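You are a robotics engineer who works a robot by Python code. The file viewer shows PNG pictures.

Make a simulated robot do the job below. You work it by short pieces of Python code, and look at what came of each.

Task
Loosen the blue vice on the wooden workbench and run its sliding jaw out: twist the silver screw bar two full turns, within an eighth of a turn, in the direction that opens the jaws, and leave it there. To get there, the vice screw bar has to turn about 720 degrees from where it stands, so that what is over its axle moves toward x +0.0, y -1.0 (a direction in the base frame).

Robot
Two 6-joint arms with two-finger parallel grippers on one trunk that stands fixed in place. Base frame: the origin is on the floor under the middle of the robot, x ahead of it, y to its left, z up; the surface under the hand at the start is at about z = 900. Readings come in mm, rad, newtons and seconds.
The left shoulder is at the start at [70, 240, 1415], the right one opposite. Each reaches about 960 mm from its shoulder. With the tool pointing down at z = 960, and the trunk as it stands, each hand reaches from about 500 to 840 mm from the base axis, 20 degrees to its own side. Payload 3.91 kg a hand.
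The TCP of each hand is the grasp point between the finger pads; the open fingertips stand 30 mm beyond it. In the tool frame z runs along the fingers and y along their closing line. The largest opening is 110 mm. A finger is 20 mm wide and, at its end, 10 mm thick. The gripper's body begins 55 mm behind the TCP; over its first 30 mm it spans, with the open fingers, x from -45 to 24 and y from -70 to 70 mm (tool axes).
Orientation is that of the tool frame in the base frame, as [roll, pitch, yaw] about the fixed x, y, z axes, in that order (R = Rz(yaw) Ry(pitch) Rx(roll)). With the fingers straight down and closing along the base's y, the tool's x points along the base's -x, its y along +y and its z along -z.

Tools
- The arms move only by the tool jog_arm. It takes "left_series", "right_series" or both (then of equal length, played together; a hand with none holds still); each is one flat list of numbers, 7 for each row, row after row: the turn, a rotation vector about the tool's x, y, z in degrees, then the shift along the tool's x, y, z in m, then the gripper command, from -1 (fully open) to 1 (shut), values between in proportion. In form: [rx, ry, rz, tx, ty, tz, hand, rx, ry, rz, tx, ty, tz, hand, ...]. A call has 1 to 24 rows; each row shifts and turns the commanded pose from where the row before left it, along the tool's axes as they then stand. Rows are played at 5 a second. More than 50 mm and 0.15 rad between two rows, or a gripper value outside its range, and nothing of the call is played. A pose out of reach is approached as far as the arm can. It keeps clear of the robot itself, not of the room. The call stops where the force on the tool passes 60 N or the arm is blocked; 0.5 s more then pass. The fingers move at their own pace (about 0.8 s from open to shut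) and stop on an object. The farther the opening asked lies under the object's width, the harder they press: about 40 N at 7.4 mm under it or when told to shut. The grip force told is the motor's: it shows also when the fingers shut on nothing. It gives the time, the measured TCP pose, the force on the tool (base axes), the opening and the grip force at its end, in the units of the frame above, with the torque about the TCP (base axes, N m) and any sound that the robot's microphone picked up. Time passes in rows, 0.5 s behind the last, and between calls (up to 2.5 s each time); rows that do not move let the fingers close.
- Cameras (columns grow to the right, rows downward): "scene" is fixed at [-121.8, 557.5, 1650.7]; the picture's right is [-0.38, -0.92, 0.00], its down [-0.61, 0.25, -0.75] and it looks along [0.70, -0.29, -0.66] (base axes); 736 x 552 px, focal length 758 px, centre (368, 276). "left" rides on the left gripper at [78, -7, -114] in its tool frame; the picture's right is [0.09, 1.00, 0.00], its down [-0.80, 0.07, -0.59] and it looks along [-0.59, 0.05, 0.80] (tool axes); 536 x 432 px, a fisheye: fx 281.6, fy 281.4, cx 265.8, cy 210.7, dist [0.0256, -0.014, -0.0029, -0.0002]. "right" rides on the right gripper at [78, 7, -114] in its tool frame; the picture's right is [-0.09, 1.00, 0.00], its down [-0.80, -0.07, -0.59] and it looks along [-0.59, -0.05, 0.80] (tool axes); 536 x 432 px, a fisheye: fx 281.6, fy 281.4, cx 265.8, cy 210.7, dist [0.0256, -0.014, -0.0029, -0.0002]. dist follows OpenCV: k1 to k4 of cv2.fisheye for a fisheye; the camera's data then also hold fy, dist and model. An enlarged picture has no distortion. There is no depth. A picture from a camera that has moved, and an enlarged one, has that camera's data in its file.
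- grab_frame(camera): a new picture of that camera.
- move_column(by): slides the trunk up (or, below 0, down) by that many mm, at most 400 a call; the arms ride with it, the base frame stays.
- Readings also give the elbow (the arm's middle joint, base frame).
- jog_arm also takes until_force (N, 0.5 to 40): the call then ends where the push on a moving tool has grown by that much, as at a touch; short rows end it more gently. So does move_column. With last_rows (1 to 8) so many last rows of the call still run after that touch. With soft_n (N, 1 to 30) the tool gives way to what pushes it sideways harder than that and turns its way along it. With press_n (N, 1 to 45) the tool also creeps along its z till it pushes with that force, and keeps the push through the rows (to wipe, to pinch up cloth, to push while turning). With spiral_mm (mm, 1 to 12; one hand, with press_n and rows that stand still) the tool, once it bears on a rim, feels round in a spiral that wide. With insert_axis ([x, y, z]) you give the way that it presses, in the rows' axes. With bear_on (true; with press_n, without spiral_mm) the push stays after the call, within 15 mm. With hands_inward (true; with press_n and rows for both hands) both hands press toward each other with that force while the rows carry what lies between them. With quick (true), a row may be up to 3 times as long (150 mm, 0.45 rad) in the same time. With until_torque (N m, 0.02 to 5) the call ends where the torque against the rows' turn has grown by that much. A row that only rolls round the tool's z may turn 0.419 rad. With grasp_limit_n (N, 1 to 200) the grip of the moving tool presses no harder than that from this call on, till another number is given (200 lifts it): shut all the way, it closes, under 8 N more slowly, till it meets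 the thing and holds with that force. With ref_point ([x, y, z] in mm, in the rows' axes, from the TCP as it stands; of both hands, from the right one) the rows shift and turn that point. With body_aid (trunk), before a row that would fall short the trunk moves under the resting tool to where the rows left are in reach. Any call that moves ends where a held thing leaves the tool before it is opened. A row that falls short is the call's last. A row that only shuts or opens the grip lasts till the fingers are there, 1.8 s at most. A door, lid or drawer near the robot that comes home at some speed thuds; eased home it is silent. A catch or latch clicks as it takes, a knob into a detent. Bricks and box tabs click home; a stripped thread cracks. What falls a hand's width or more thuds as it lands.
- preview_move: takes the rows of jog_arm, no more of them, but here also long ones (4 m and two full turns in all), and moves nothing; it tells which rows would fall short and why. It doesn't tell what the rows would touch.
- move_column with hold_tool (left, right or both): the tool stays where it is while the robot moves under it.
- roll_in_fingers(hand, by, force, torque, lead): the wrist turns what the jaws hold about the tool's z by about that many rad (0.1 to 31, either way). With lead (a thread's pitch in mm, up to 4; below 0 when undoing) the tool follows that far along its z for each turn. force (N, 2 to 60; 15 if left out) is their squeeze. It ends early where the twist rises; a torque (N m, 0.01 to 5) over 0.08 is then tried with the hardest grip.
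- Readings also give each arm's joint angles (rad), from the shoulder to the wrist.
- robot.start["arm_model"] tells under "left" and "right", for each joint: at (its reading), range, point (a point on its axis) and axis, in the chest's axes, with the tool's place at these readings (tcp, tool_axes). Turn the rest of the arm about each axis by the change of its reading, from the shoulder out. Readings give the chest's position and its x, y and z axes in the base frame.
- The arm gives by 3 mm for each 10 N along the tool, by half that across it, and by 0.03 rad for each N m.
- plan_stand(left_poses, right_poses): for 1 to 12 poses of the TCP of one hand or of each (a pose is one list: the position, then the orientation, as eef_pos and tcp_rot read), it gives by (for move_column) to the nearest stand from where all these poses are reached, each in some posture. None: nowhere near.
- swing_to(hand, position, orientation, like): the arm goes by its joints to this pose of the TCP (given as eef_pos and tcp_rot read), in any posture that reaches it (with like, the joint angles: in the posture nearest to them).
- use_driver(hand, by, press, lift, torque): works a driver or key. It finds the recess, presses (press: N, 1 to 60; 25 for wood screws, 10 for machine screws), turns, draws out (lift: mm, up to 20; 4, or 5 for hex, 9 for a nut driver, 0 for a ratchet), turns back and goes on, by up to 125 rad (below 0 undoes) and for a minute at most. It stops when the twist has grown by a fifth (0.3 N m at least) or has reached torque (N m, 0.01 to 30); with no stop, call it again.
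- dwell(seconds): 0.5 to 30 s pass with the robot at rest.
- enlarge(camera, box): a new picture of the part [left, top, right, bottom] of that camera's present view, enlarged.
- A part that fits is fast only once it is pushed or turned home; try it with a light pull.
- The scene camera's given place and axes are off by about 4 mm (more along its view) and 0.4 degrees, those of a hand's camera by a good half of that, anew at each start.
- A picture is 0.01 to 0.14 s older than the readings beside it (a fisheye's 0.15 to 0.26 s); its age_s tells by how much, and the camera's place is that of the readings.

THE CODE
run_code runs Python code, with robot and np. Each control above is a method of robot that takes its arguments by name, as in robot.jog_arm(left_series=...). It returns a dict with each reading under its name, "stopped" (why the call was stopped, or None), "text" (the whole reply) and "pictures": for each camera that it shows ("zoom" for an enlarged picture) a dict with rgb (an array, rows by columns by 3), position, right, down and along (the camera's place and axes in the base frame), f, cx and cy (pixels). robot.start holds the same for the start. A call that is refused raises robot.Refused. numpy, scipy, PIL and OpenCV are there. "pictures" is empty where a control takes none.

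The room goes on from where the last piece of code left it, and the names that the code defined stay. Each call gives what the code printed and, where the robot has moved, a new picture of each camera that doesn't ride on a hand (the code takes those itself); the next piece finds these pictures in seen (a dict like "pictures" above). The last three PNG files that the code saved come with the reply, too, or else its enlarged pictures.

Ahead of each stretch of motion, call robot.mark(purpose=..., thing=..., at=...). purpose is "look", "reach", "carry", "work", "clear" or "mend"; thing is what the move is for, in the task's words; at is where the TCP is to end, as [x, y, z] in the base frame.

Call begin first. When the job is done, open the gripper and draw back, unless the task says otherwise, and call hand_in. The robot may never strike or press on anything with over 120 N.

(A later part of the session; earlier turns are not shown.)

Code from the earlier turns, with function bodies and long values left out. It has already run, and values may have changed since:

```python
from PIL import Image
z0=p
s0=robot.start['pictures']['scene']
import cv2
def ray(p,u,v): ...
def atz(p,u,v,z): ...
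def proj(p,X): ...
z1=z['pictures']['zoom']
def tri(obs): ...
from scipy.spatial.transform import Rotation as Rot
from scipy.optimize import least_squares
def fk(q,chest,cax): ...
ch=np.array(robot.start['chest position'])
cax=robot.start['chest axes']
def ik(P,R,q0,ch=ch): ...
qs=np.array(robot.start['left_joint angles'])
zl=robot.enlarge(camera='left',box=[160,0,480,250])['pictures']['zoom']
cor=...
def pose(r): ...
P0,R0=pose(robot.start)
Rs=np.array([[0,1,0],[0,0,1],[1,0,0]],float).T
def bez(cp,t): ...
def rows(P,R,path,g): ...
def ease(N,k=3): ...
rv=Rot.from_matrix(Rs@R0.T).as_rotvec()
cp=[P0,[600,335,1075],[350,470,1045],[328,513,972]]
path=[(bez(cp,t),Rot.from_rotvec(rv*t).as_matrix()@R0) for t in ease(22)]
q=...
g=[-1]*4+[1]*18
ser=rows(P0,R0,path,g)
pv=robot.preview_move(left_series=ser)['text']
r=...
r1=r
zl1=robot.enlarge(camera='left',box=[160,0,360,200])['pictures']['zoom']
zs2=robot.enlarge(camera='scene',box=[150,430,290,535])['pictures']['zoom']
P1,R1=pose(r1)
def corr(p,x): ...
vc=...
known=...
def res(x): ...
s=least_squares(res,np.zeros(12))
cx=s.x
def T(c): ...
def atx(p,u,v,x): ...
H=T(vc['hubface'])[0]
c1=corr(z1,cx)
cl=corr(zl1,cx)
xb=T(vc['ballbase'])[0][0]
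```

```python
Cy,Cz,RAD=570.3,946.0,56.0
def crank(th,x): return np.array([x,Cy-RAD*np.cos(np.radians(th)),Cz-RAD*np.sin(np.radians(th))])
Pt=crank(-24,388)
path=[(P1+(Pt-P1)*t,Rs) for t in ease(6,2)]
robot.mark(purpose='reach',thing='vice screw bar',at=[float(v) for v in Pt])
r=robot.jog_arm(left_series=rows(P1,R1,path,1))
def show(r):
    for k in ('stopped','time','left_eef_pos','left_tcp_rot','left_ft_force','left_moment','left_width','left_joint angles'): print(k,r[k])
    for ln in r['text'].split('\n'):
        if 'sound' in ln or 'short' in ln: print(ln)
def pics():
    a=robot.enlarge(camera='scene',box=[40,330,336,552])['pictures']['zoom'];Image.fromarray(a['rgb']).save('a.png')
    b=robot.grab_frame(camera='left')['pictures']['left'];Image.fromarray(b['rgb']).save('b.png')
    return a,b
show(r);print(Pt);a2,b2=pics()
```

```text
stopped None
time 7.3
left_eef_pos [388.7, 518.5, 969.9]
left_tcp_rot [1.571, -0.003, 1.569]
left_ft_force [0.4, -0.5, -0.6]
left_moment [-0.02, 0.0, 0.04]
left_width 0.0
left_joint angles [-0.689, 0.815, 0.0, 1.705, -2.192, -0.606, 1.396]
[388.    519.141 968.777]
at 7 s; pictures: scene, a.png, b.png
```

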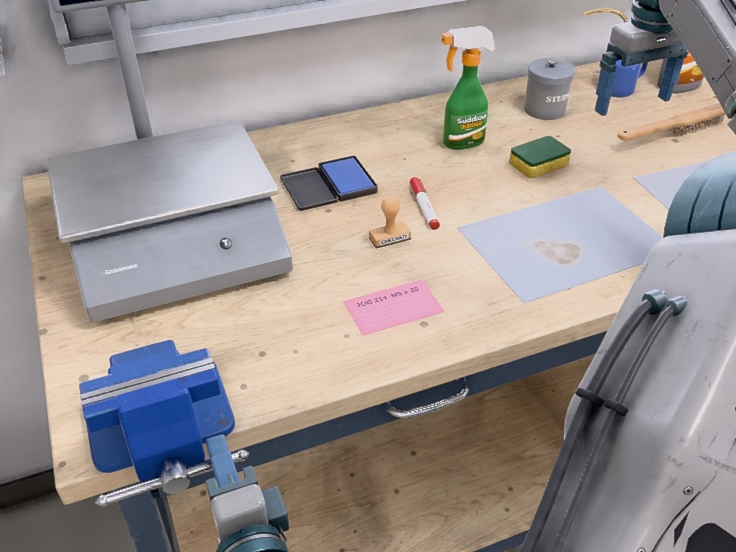

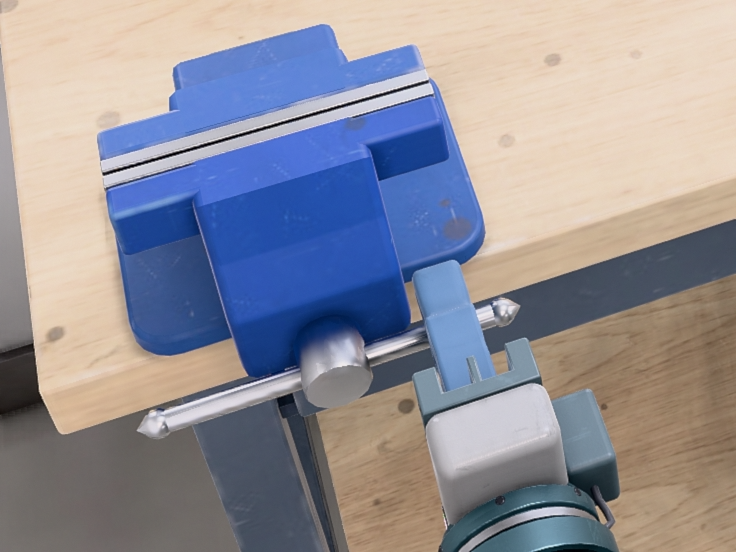

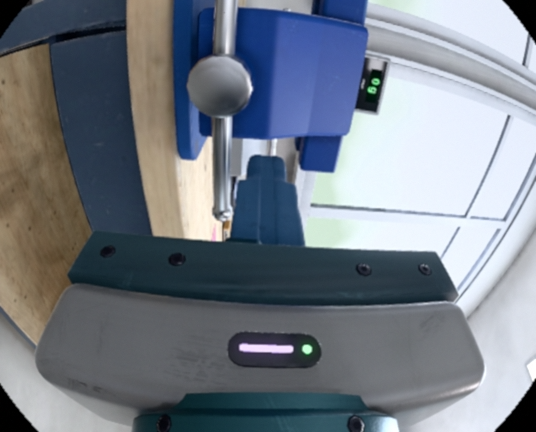

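```python
r2=r
zl2=robot.enlarge(camera='left',box=[150,30,350,230])['pictures']['zoom']
im=cv2.resize(zl2['rgb'],None,fx=2,fy=2,interpolation=cv2.INTER_CUBIC)
c=corr(zl2,cx);P2,R2=pose(r2)
for X in ([397.5,Cy,Cz],[408,Cy-71.7,Cz],[408,Cy-71.7,Cz+5],[408,Cy-71.7,Cz-5],[408,Cy-84,Cz],[426,534,931],[397.5,Cy+14.5,Cz],[397.5,Cy-14.5,Cz],[397.5,Cy,Cz+14.5],[397.5,Cy,Cz-14.5],P2+R2@[10,10,30],P2+R2@[10,-10,30],P2+R2@[10,-10,10]):
    u,v=proj(c,X)*2;cv2.circle(im,(int(u),int(v)),4,(255,0,0),-1)
Image.fromarray(im).save('c.png')
```

```text
at 7 s; pictures: c.png
```

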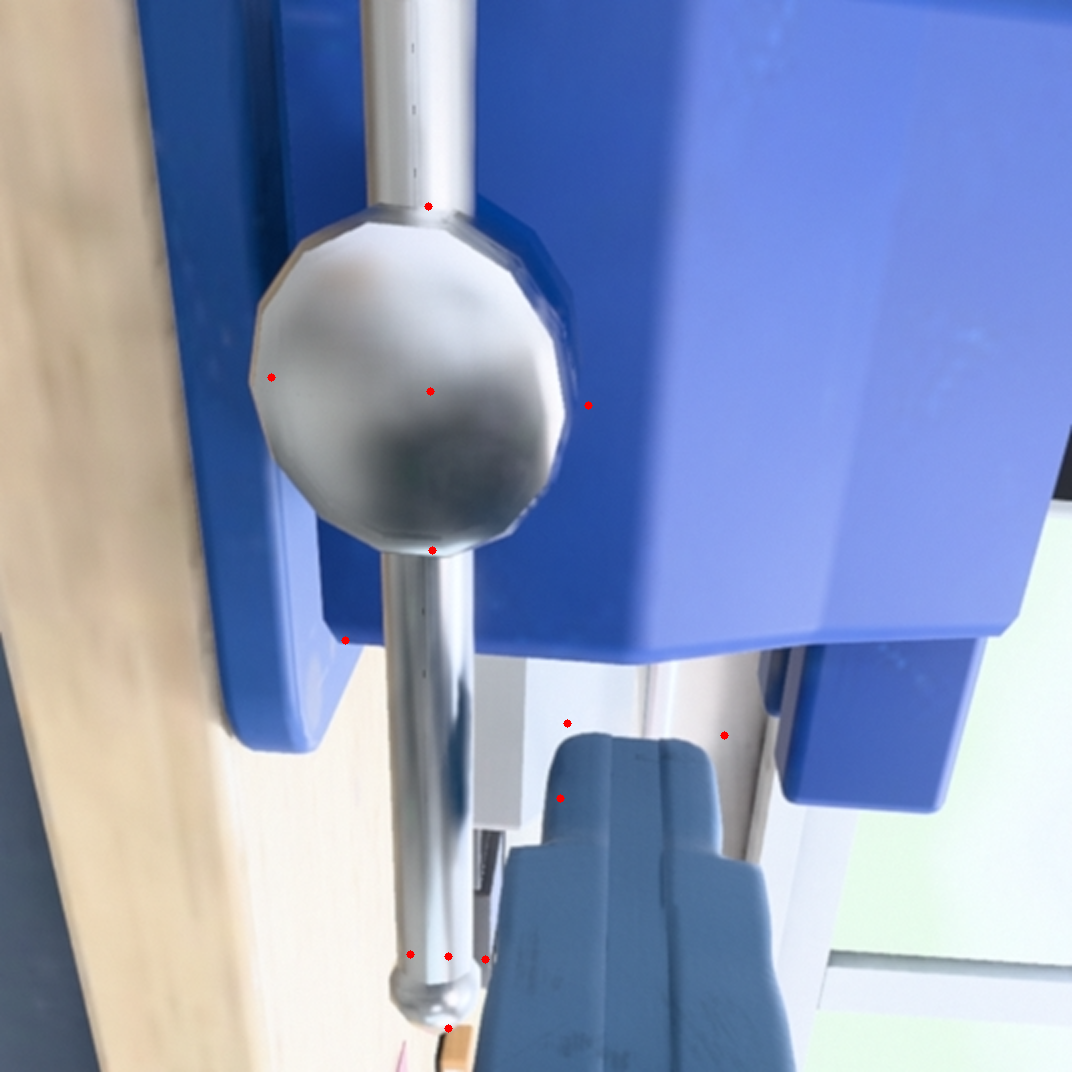

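```python
Cy,Cz=570.2,945.2
steps=np.array([3,4,4,5,6,7,8,10,11,12,12,12,12,12,12,12,12,12,10,8,4.5])
th=-24+np.cumsum(steps);print(th[-1])
path=[(crank(t,388.5-4*max(0,t+15.5)/360),Rs) for t in th]
robot.mark(purpose='work',thing='vice screw bar',at=[float(v) for v in path[-1][0]])
r=robot.jog_arm(left_series=rows(P2,R2,path,1))
show(r);print(path[-1][0]);a3,b3=pics();r3=r
```

```text
164.5
stopped None
time 11.8
left_eef_pos [387.3, 622.4, 928.8]
left_tcp_rot [1.57, 0.004, 1.573]
left_ft_force [-0.3, -0.5, -1.0]
left_moment [-0.05, 0.02, -0.06]
left_width 0.0
left_joint angles [-0.572, 0.841, 0.0, 1.344, -2.494, -0.742, 1.82]
[386.5   624.163 930.235]
at 12 s; pictures: scene, a.png, b.png
```

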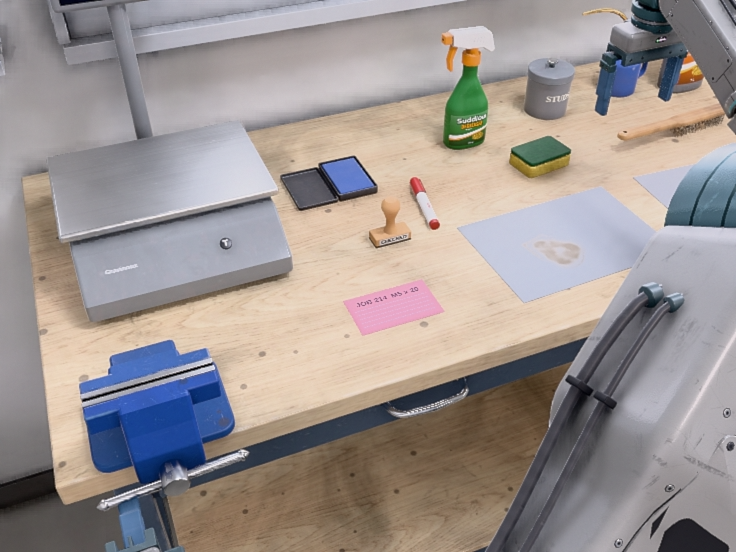

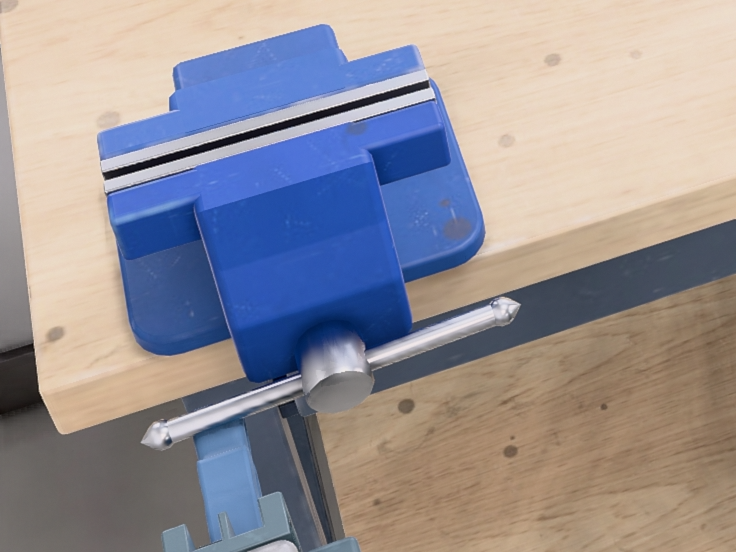

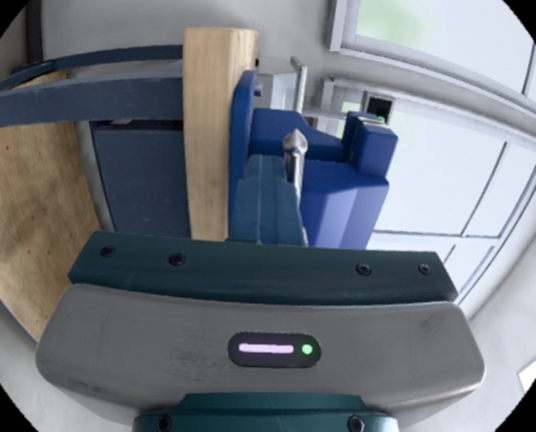

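```python
z4=robot.enlarge(camera='scene', box=[90,420,256,530])['pictures']['zoom'];Image.fromarray(z4['rgb']).save('c.png')
z5=robot.enlarge(camera='scene', box=[60,320,280,530])['pictures']['zoom']
def shift(A,B,box,m=45):
    x0,y0,x1,y1=box
    t=A['rgb'][y0:y1,x0:x1];s=B['rgb'][y0-m:y1+m,x0-m:x1+m]
    t=cv2.resize(t,None,fx=4,fy=4);s=cv2.resize(s,None,fx=4,fy=4)
    c=cv2.matchTemplate(s,t,cv2.TM_CCOEFF_NORMED);_,mx,_,loc=cv2.minMaxLoc(c)
    return np.array(loc)/4-m,mx
c0=corr(z0,cx)
for box,zz in (([345,400,422,460],945),([222,170,440,260],1010)):
    d,mx=shift(z0,z5,box);u,v=(box[0]+box[2])/2,(box[1]+box[3])/2
    print(d,mx,atz(c0,u+d[0],v+d[1],zz)-atz(c0,u,v,zz))
ca=corr(a3,cx)
def ang(p,L,Rr,x):
    A=atx(p,*L,x);B=atx(p,*Rr,x);return A,B,np.degrees(np.arctan2(A[2]-B[2],A[1]-B[1]))
print(ang(ca,(137,430),(521,306),408.3),ang(ca,(141,442),(521,305),405.3))
```

```text
[1.   5.25] 0.8938497304916382 [-2.661  0.132  0.   ]
[1.25 4.75] 0.8573026061058044 [-2.729 -0.009  0.   ]
(array([408.3  , 653.68 , 946.345]), array([408.3  , 485.515, 945.375]), np.float64(0.3303768483320321)) (array([405.3  , 653.51 , 941.508]), array([405.3  , 485.856, 950.079]), np.float64(-2.9267443411697727))
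at 12 s; pictures: c.png
```

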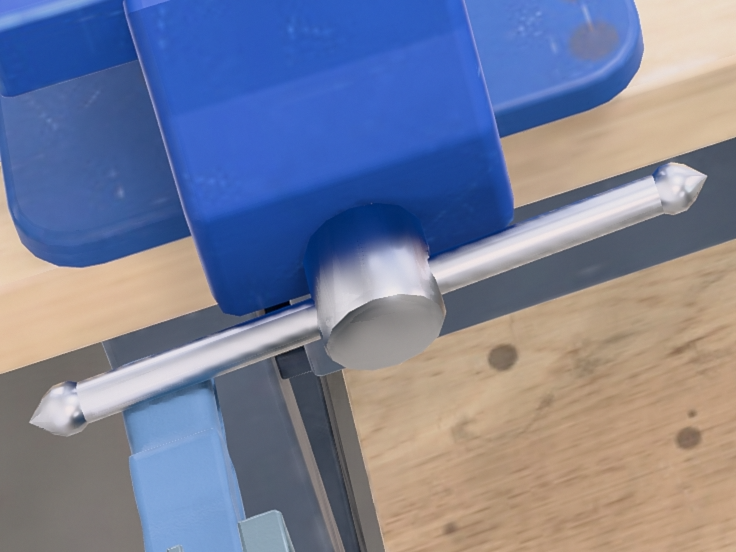

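```python
P3,R3=pose(r3)
xs=lambda t: 386.0-5.5*(t-164.5)/360
th=163+(525-163)*ease(24,2)
path=[(crank(t,xs(t)),Rs) for t in th]
robot.mark(purpose='work',thing='vice screw bar',at=[float(v) for v in path[-1][0]])
r=robot.jog_arm(left_series=rows(P3,R3,path,1))
show(r);print(path[-1][0]);a4,b4=pics();r4=r
def travel():
    z5=robot.enlarge(camera='scene', box=[60,320,280,530])['pictures']['zoom']
    for box,zz in (([345,400,422,460],945),([232,180,430,260],1010)):
        d,mx=shift(z0,z5,box);u,v=(box[0]+box[2])/2,(box[1]+box[3])/2
        print(d,mx,atz(c0,u+d[0],v+d[1],zz)-atz(c0,u,v,zz))
    return z5
z6=travel()
```

```text
stopped None
time 17.2
left_eef_pos [378.3, 624.4, 932.2]
left_tcp_rot [1.575, -0.002, 1.571]
left_ft_force [0.5, -0.7, -1.1]
left_moment [-0.02, 0.09, -0.03]
left_width 0.0
left_joint angles [-0.6, 0.859, 0.0, 1.356, -2.468, -0.757, 1.805]
[380.492 624.292 930.706]
[ 4.25 17.  ] 0.8853573799133301 [-8.731  0.042  0.   ]
[ 4.5 15.5] 0.9813731908798218 [-8.884 -0.193  0.   ]
at 17 s; pictures: scene, a.png, b.png
```

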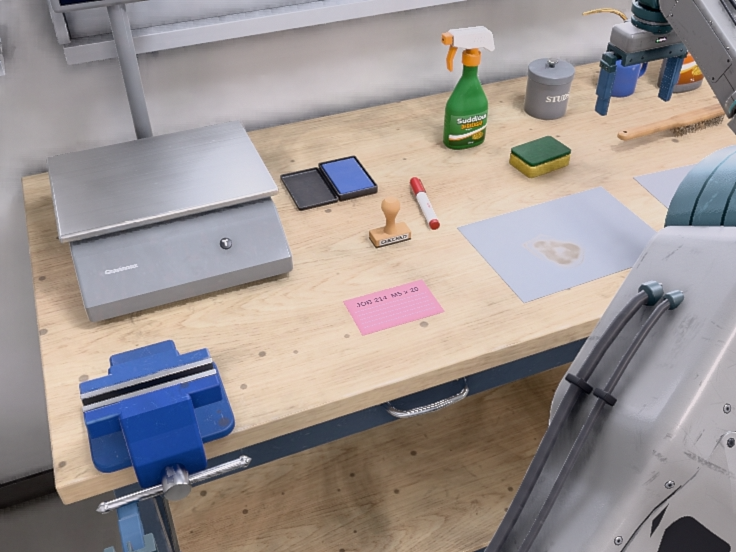

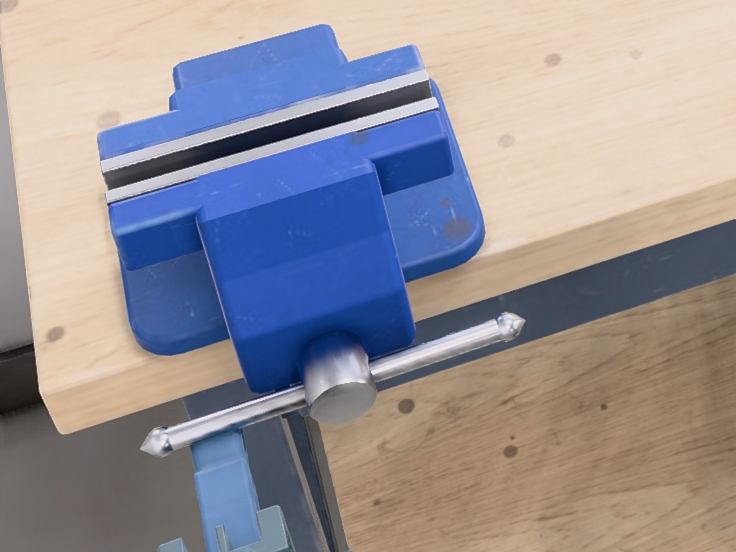

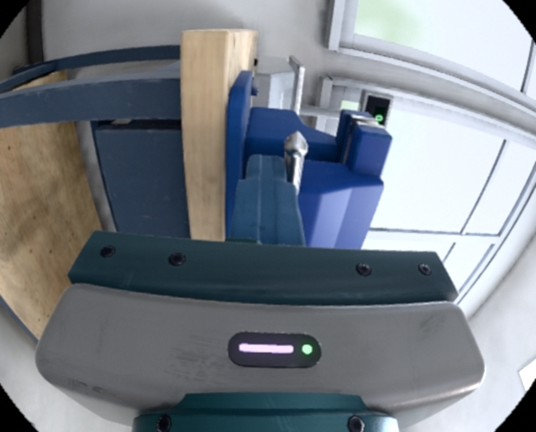

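```python
P4,R4=pose(r4)
th=526+(706-526)*ease(15,3)
path=[(crank(t,379.3-6*(t-526)/360),Rs) for t in th]
robot.mark(purpose='work',thing='vice screw bar',at=[float(v) for v in path[-1][0]])
r=robot.jog_arm(left_series=rows(P4,R4,path,1))
show(r);print(path[-1][0]);a5,b5=pics();r5=r
z7=travel()
```

```text
stopped None
time 20.5
left_eef_pos [377.0, 518.6, 959.2]
left_tcp_rot [1.565, 0.002, 1.57]
left_ft_force [-0.4, 1.4, 2.7]
left_moment [0.08, 0.0, 0.02]
left_width 0.0
left_joint angles [-0.696, 0.785, 0.0, 1.681, -2.251, -0.632, 1.438]
[376.3   515.863 958.748]
[ 5.25 23.  ] 0.868391215801239 [-11.704   0.246   0.   ]
[ 6.   20.75] 0.9780699610710144 [-11.859  -0.249   0.   ]
at 20 s; pictures: scene, a.png, b.png
```

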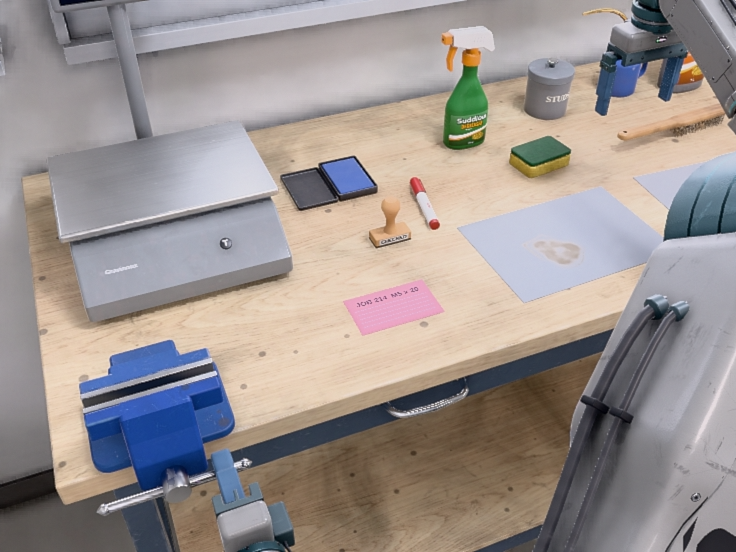

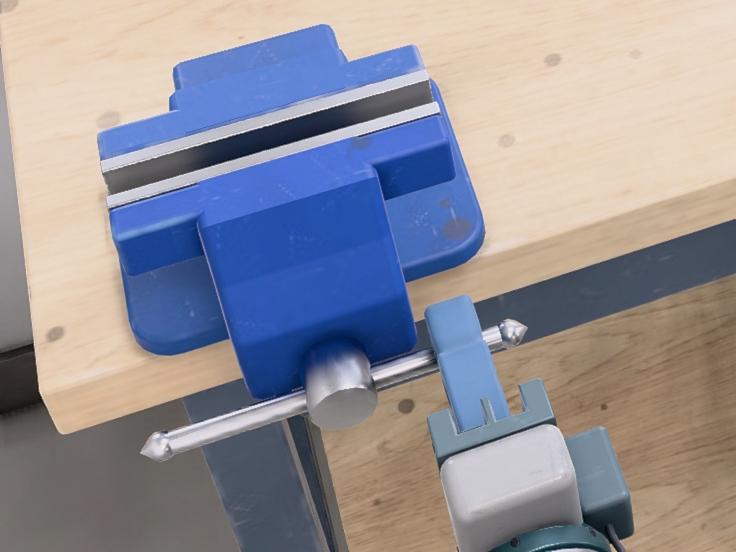

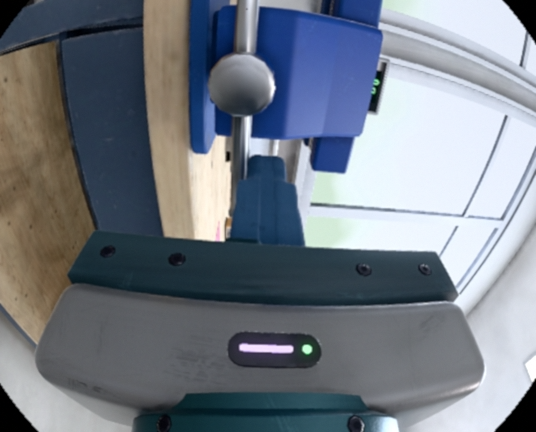

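```python
print(ang(corr(a5,cx),(140,452),(529,329),396.5))
P5,R5=pose(r5)
Pe=np.array([300,515,980.])
path=[(P5+(Pe-P5)*t,Rs) for t in ease(8,2)]
robot.mark(purpose='clear',thing='vice screw bar',at=[float(v) for v in Pe])
r=robot.jog_arm(left_series=rows(P5,R5,path,[1]*5+[-1]*3))
show(r);a6,b6=pics();z8=travel()
```

```text
(array([396.5  , 653.784, 947.   ]), array([396.5  , 485.36 , 943.228]), np.float64(1.2829151132691015))
stopped None
time 22.5
left_eef_pos [300.1, 512.6, 979.3]
left_tcp_rot [1.575, -0.001, 1.572]
left_ft_force [-0.3, -0.1, -0.5]
left_moment [0.03, 0.02, -0.01]
left_width 109.7
left_joint angles [-0.951, 0.887, 0.0, 1.794, -2.103, -0.822, 1.33]
[ 5.75 23.  ] 0.9056370258331299 [-11.782   0.057   0.   ]
[ 6.   20.75] 0.9765390157699585 [-11.859  -0.249   0.   ]
at 22 s; pictures: scene, a.png, b.png
```

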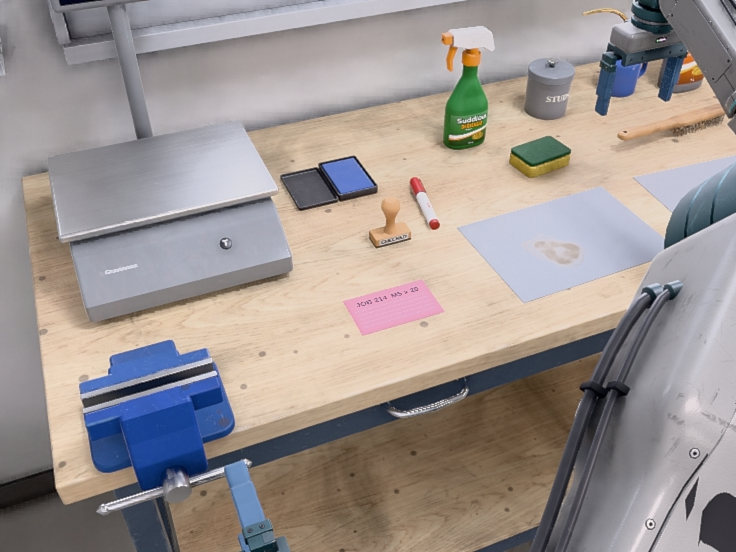

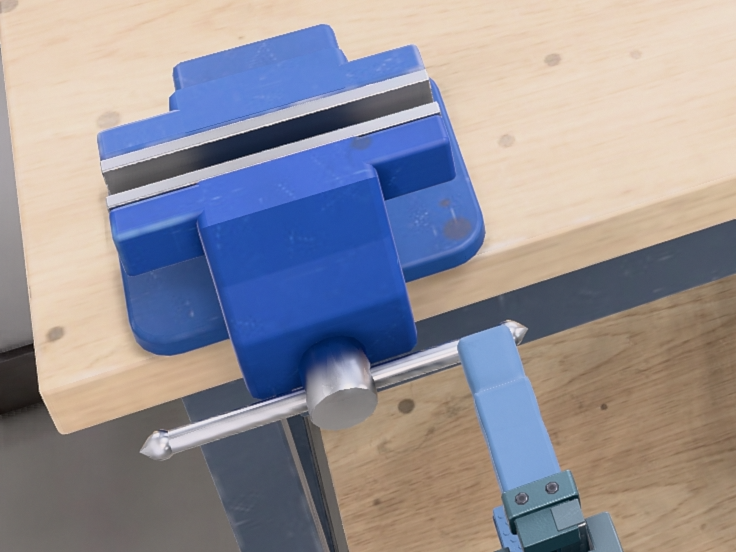

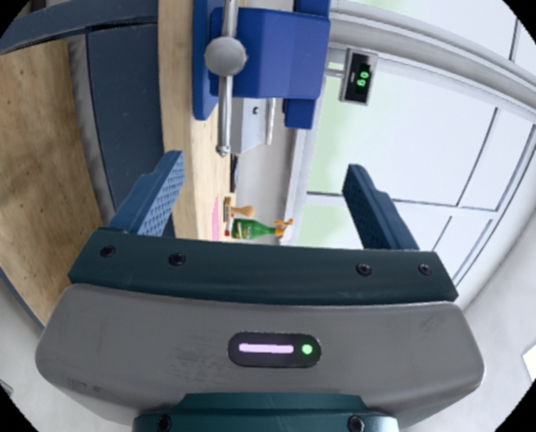

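Request:
hand_in()

```text
Handed in.
```

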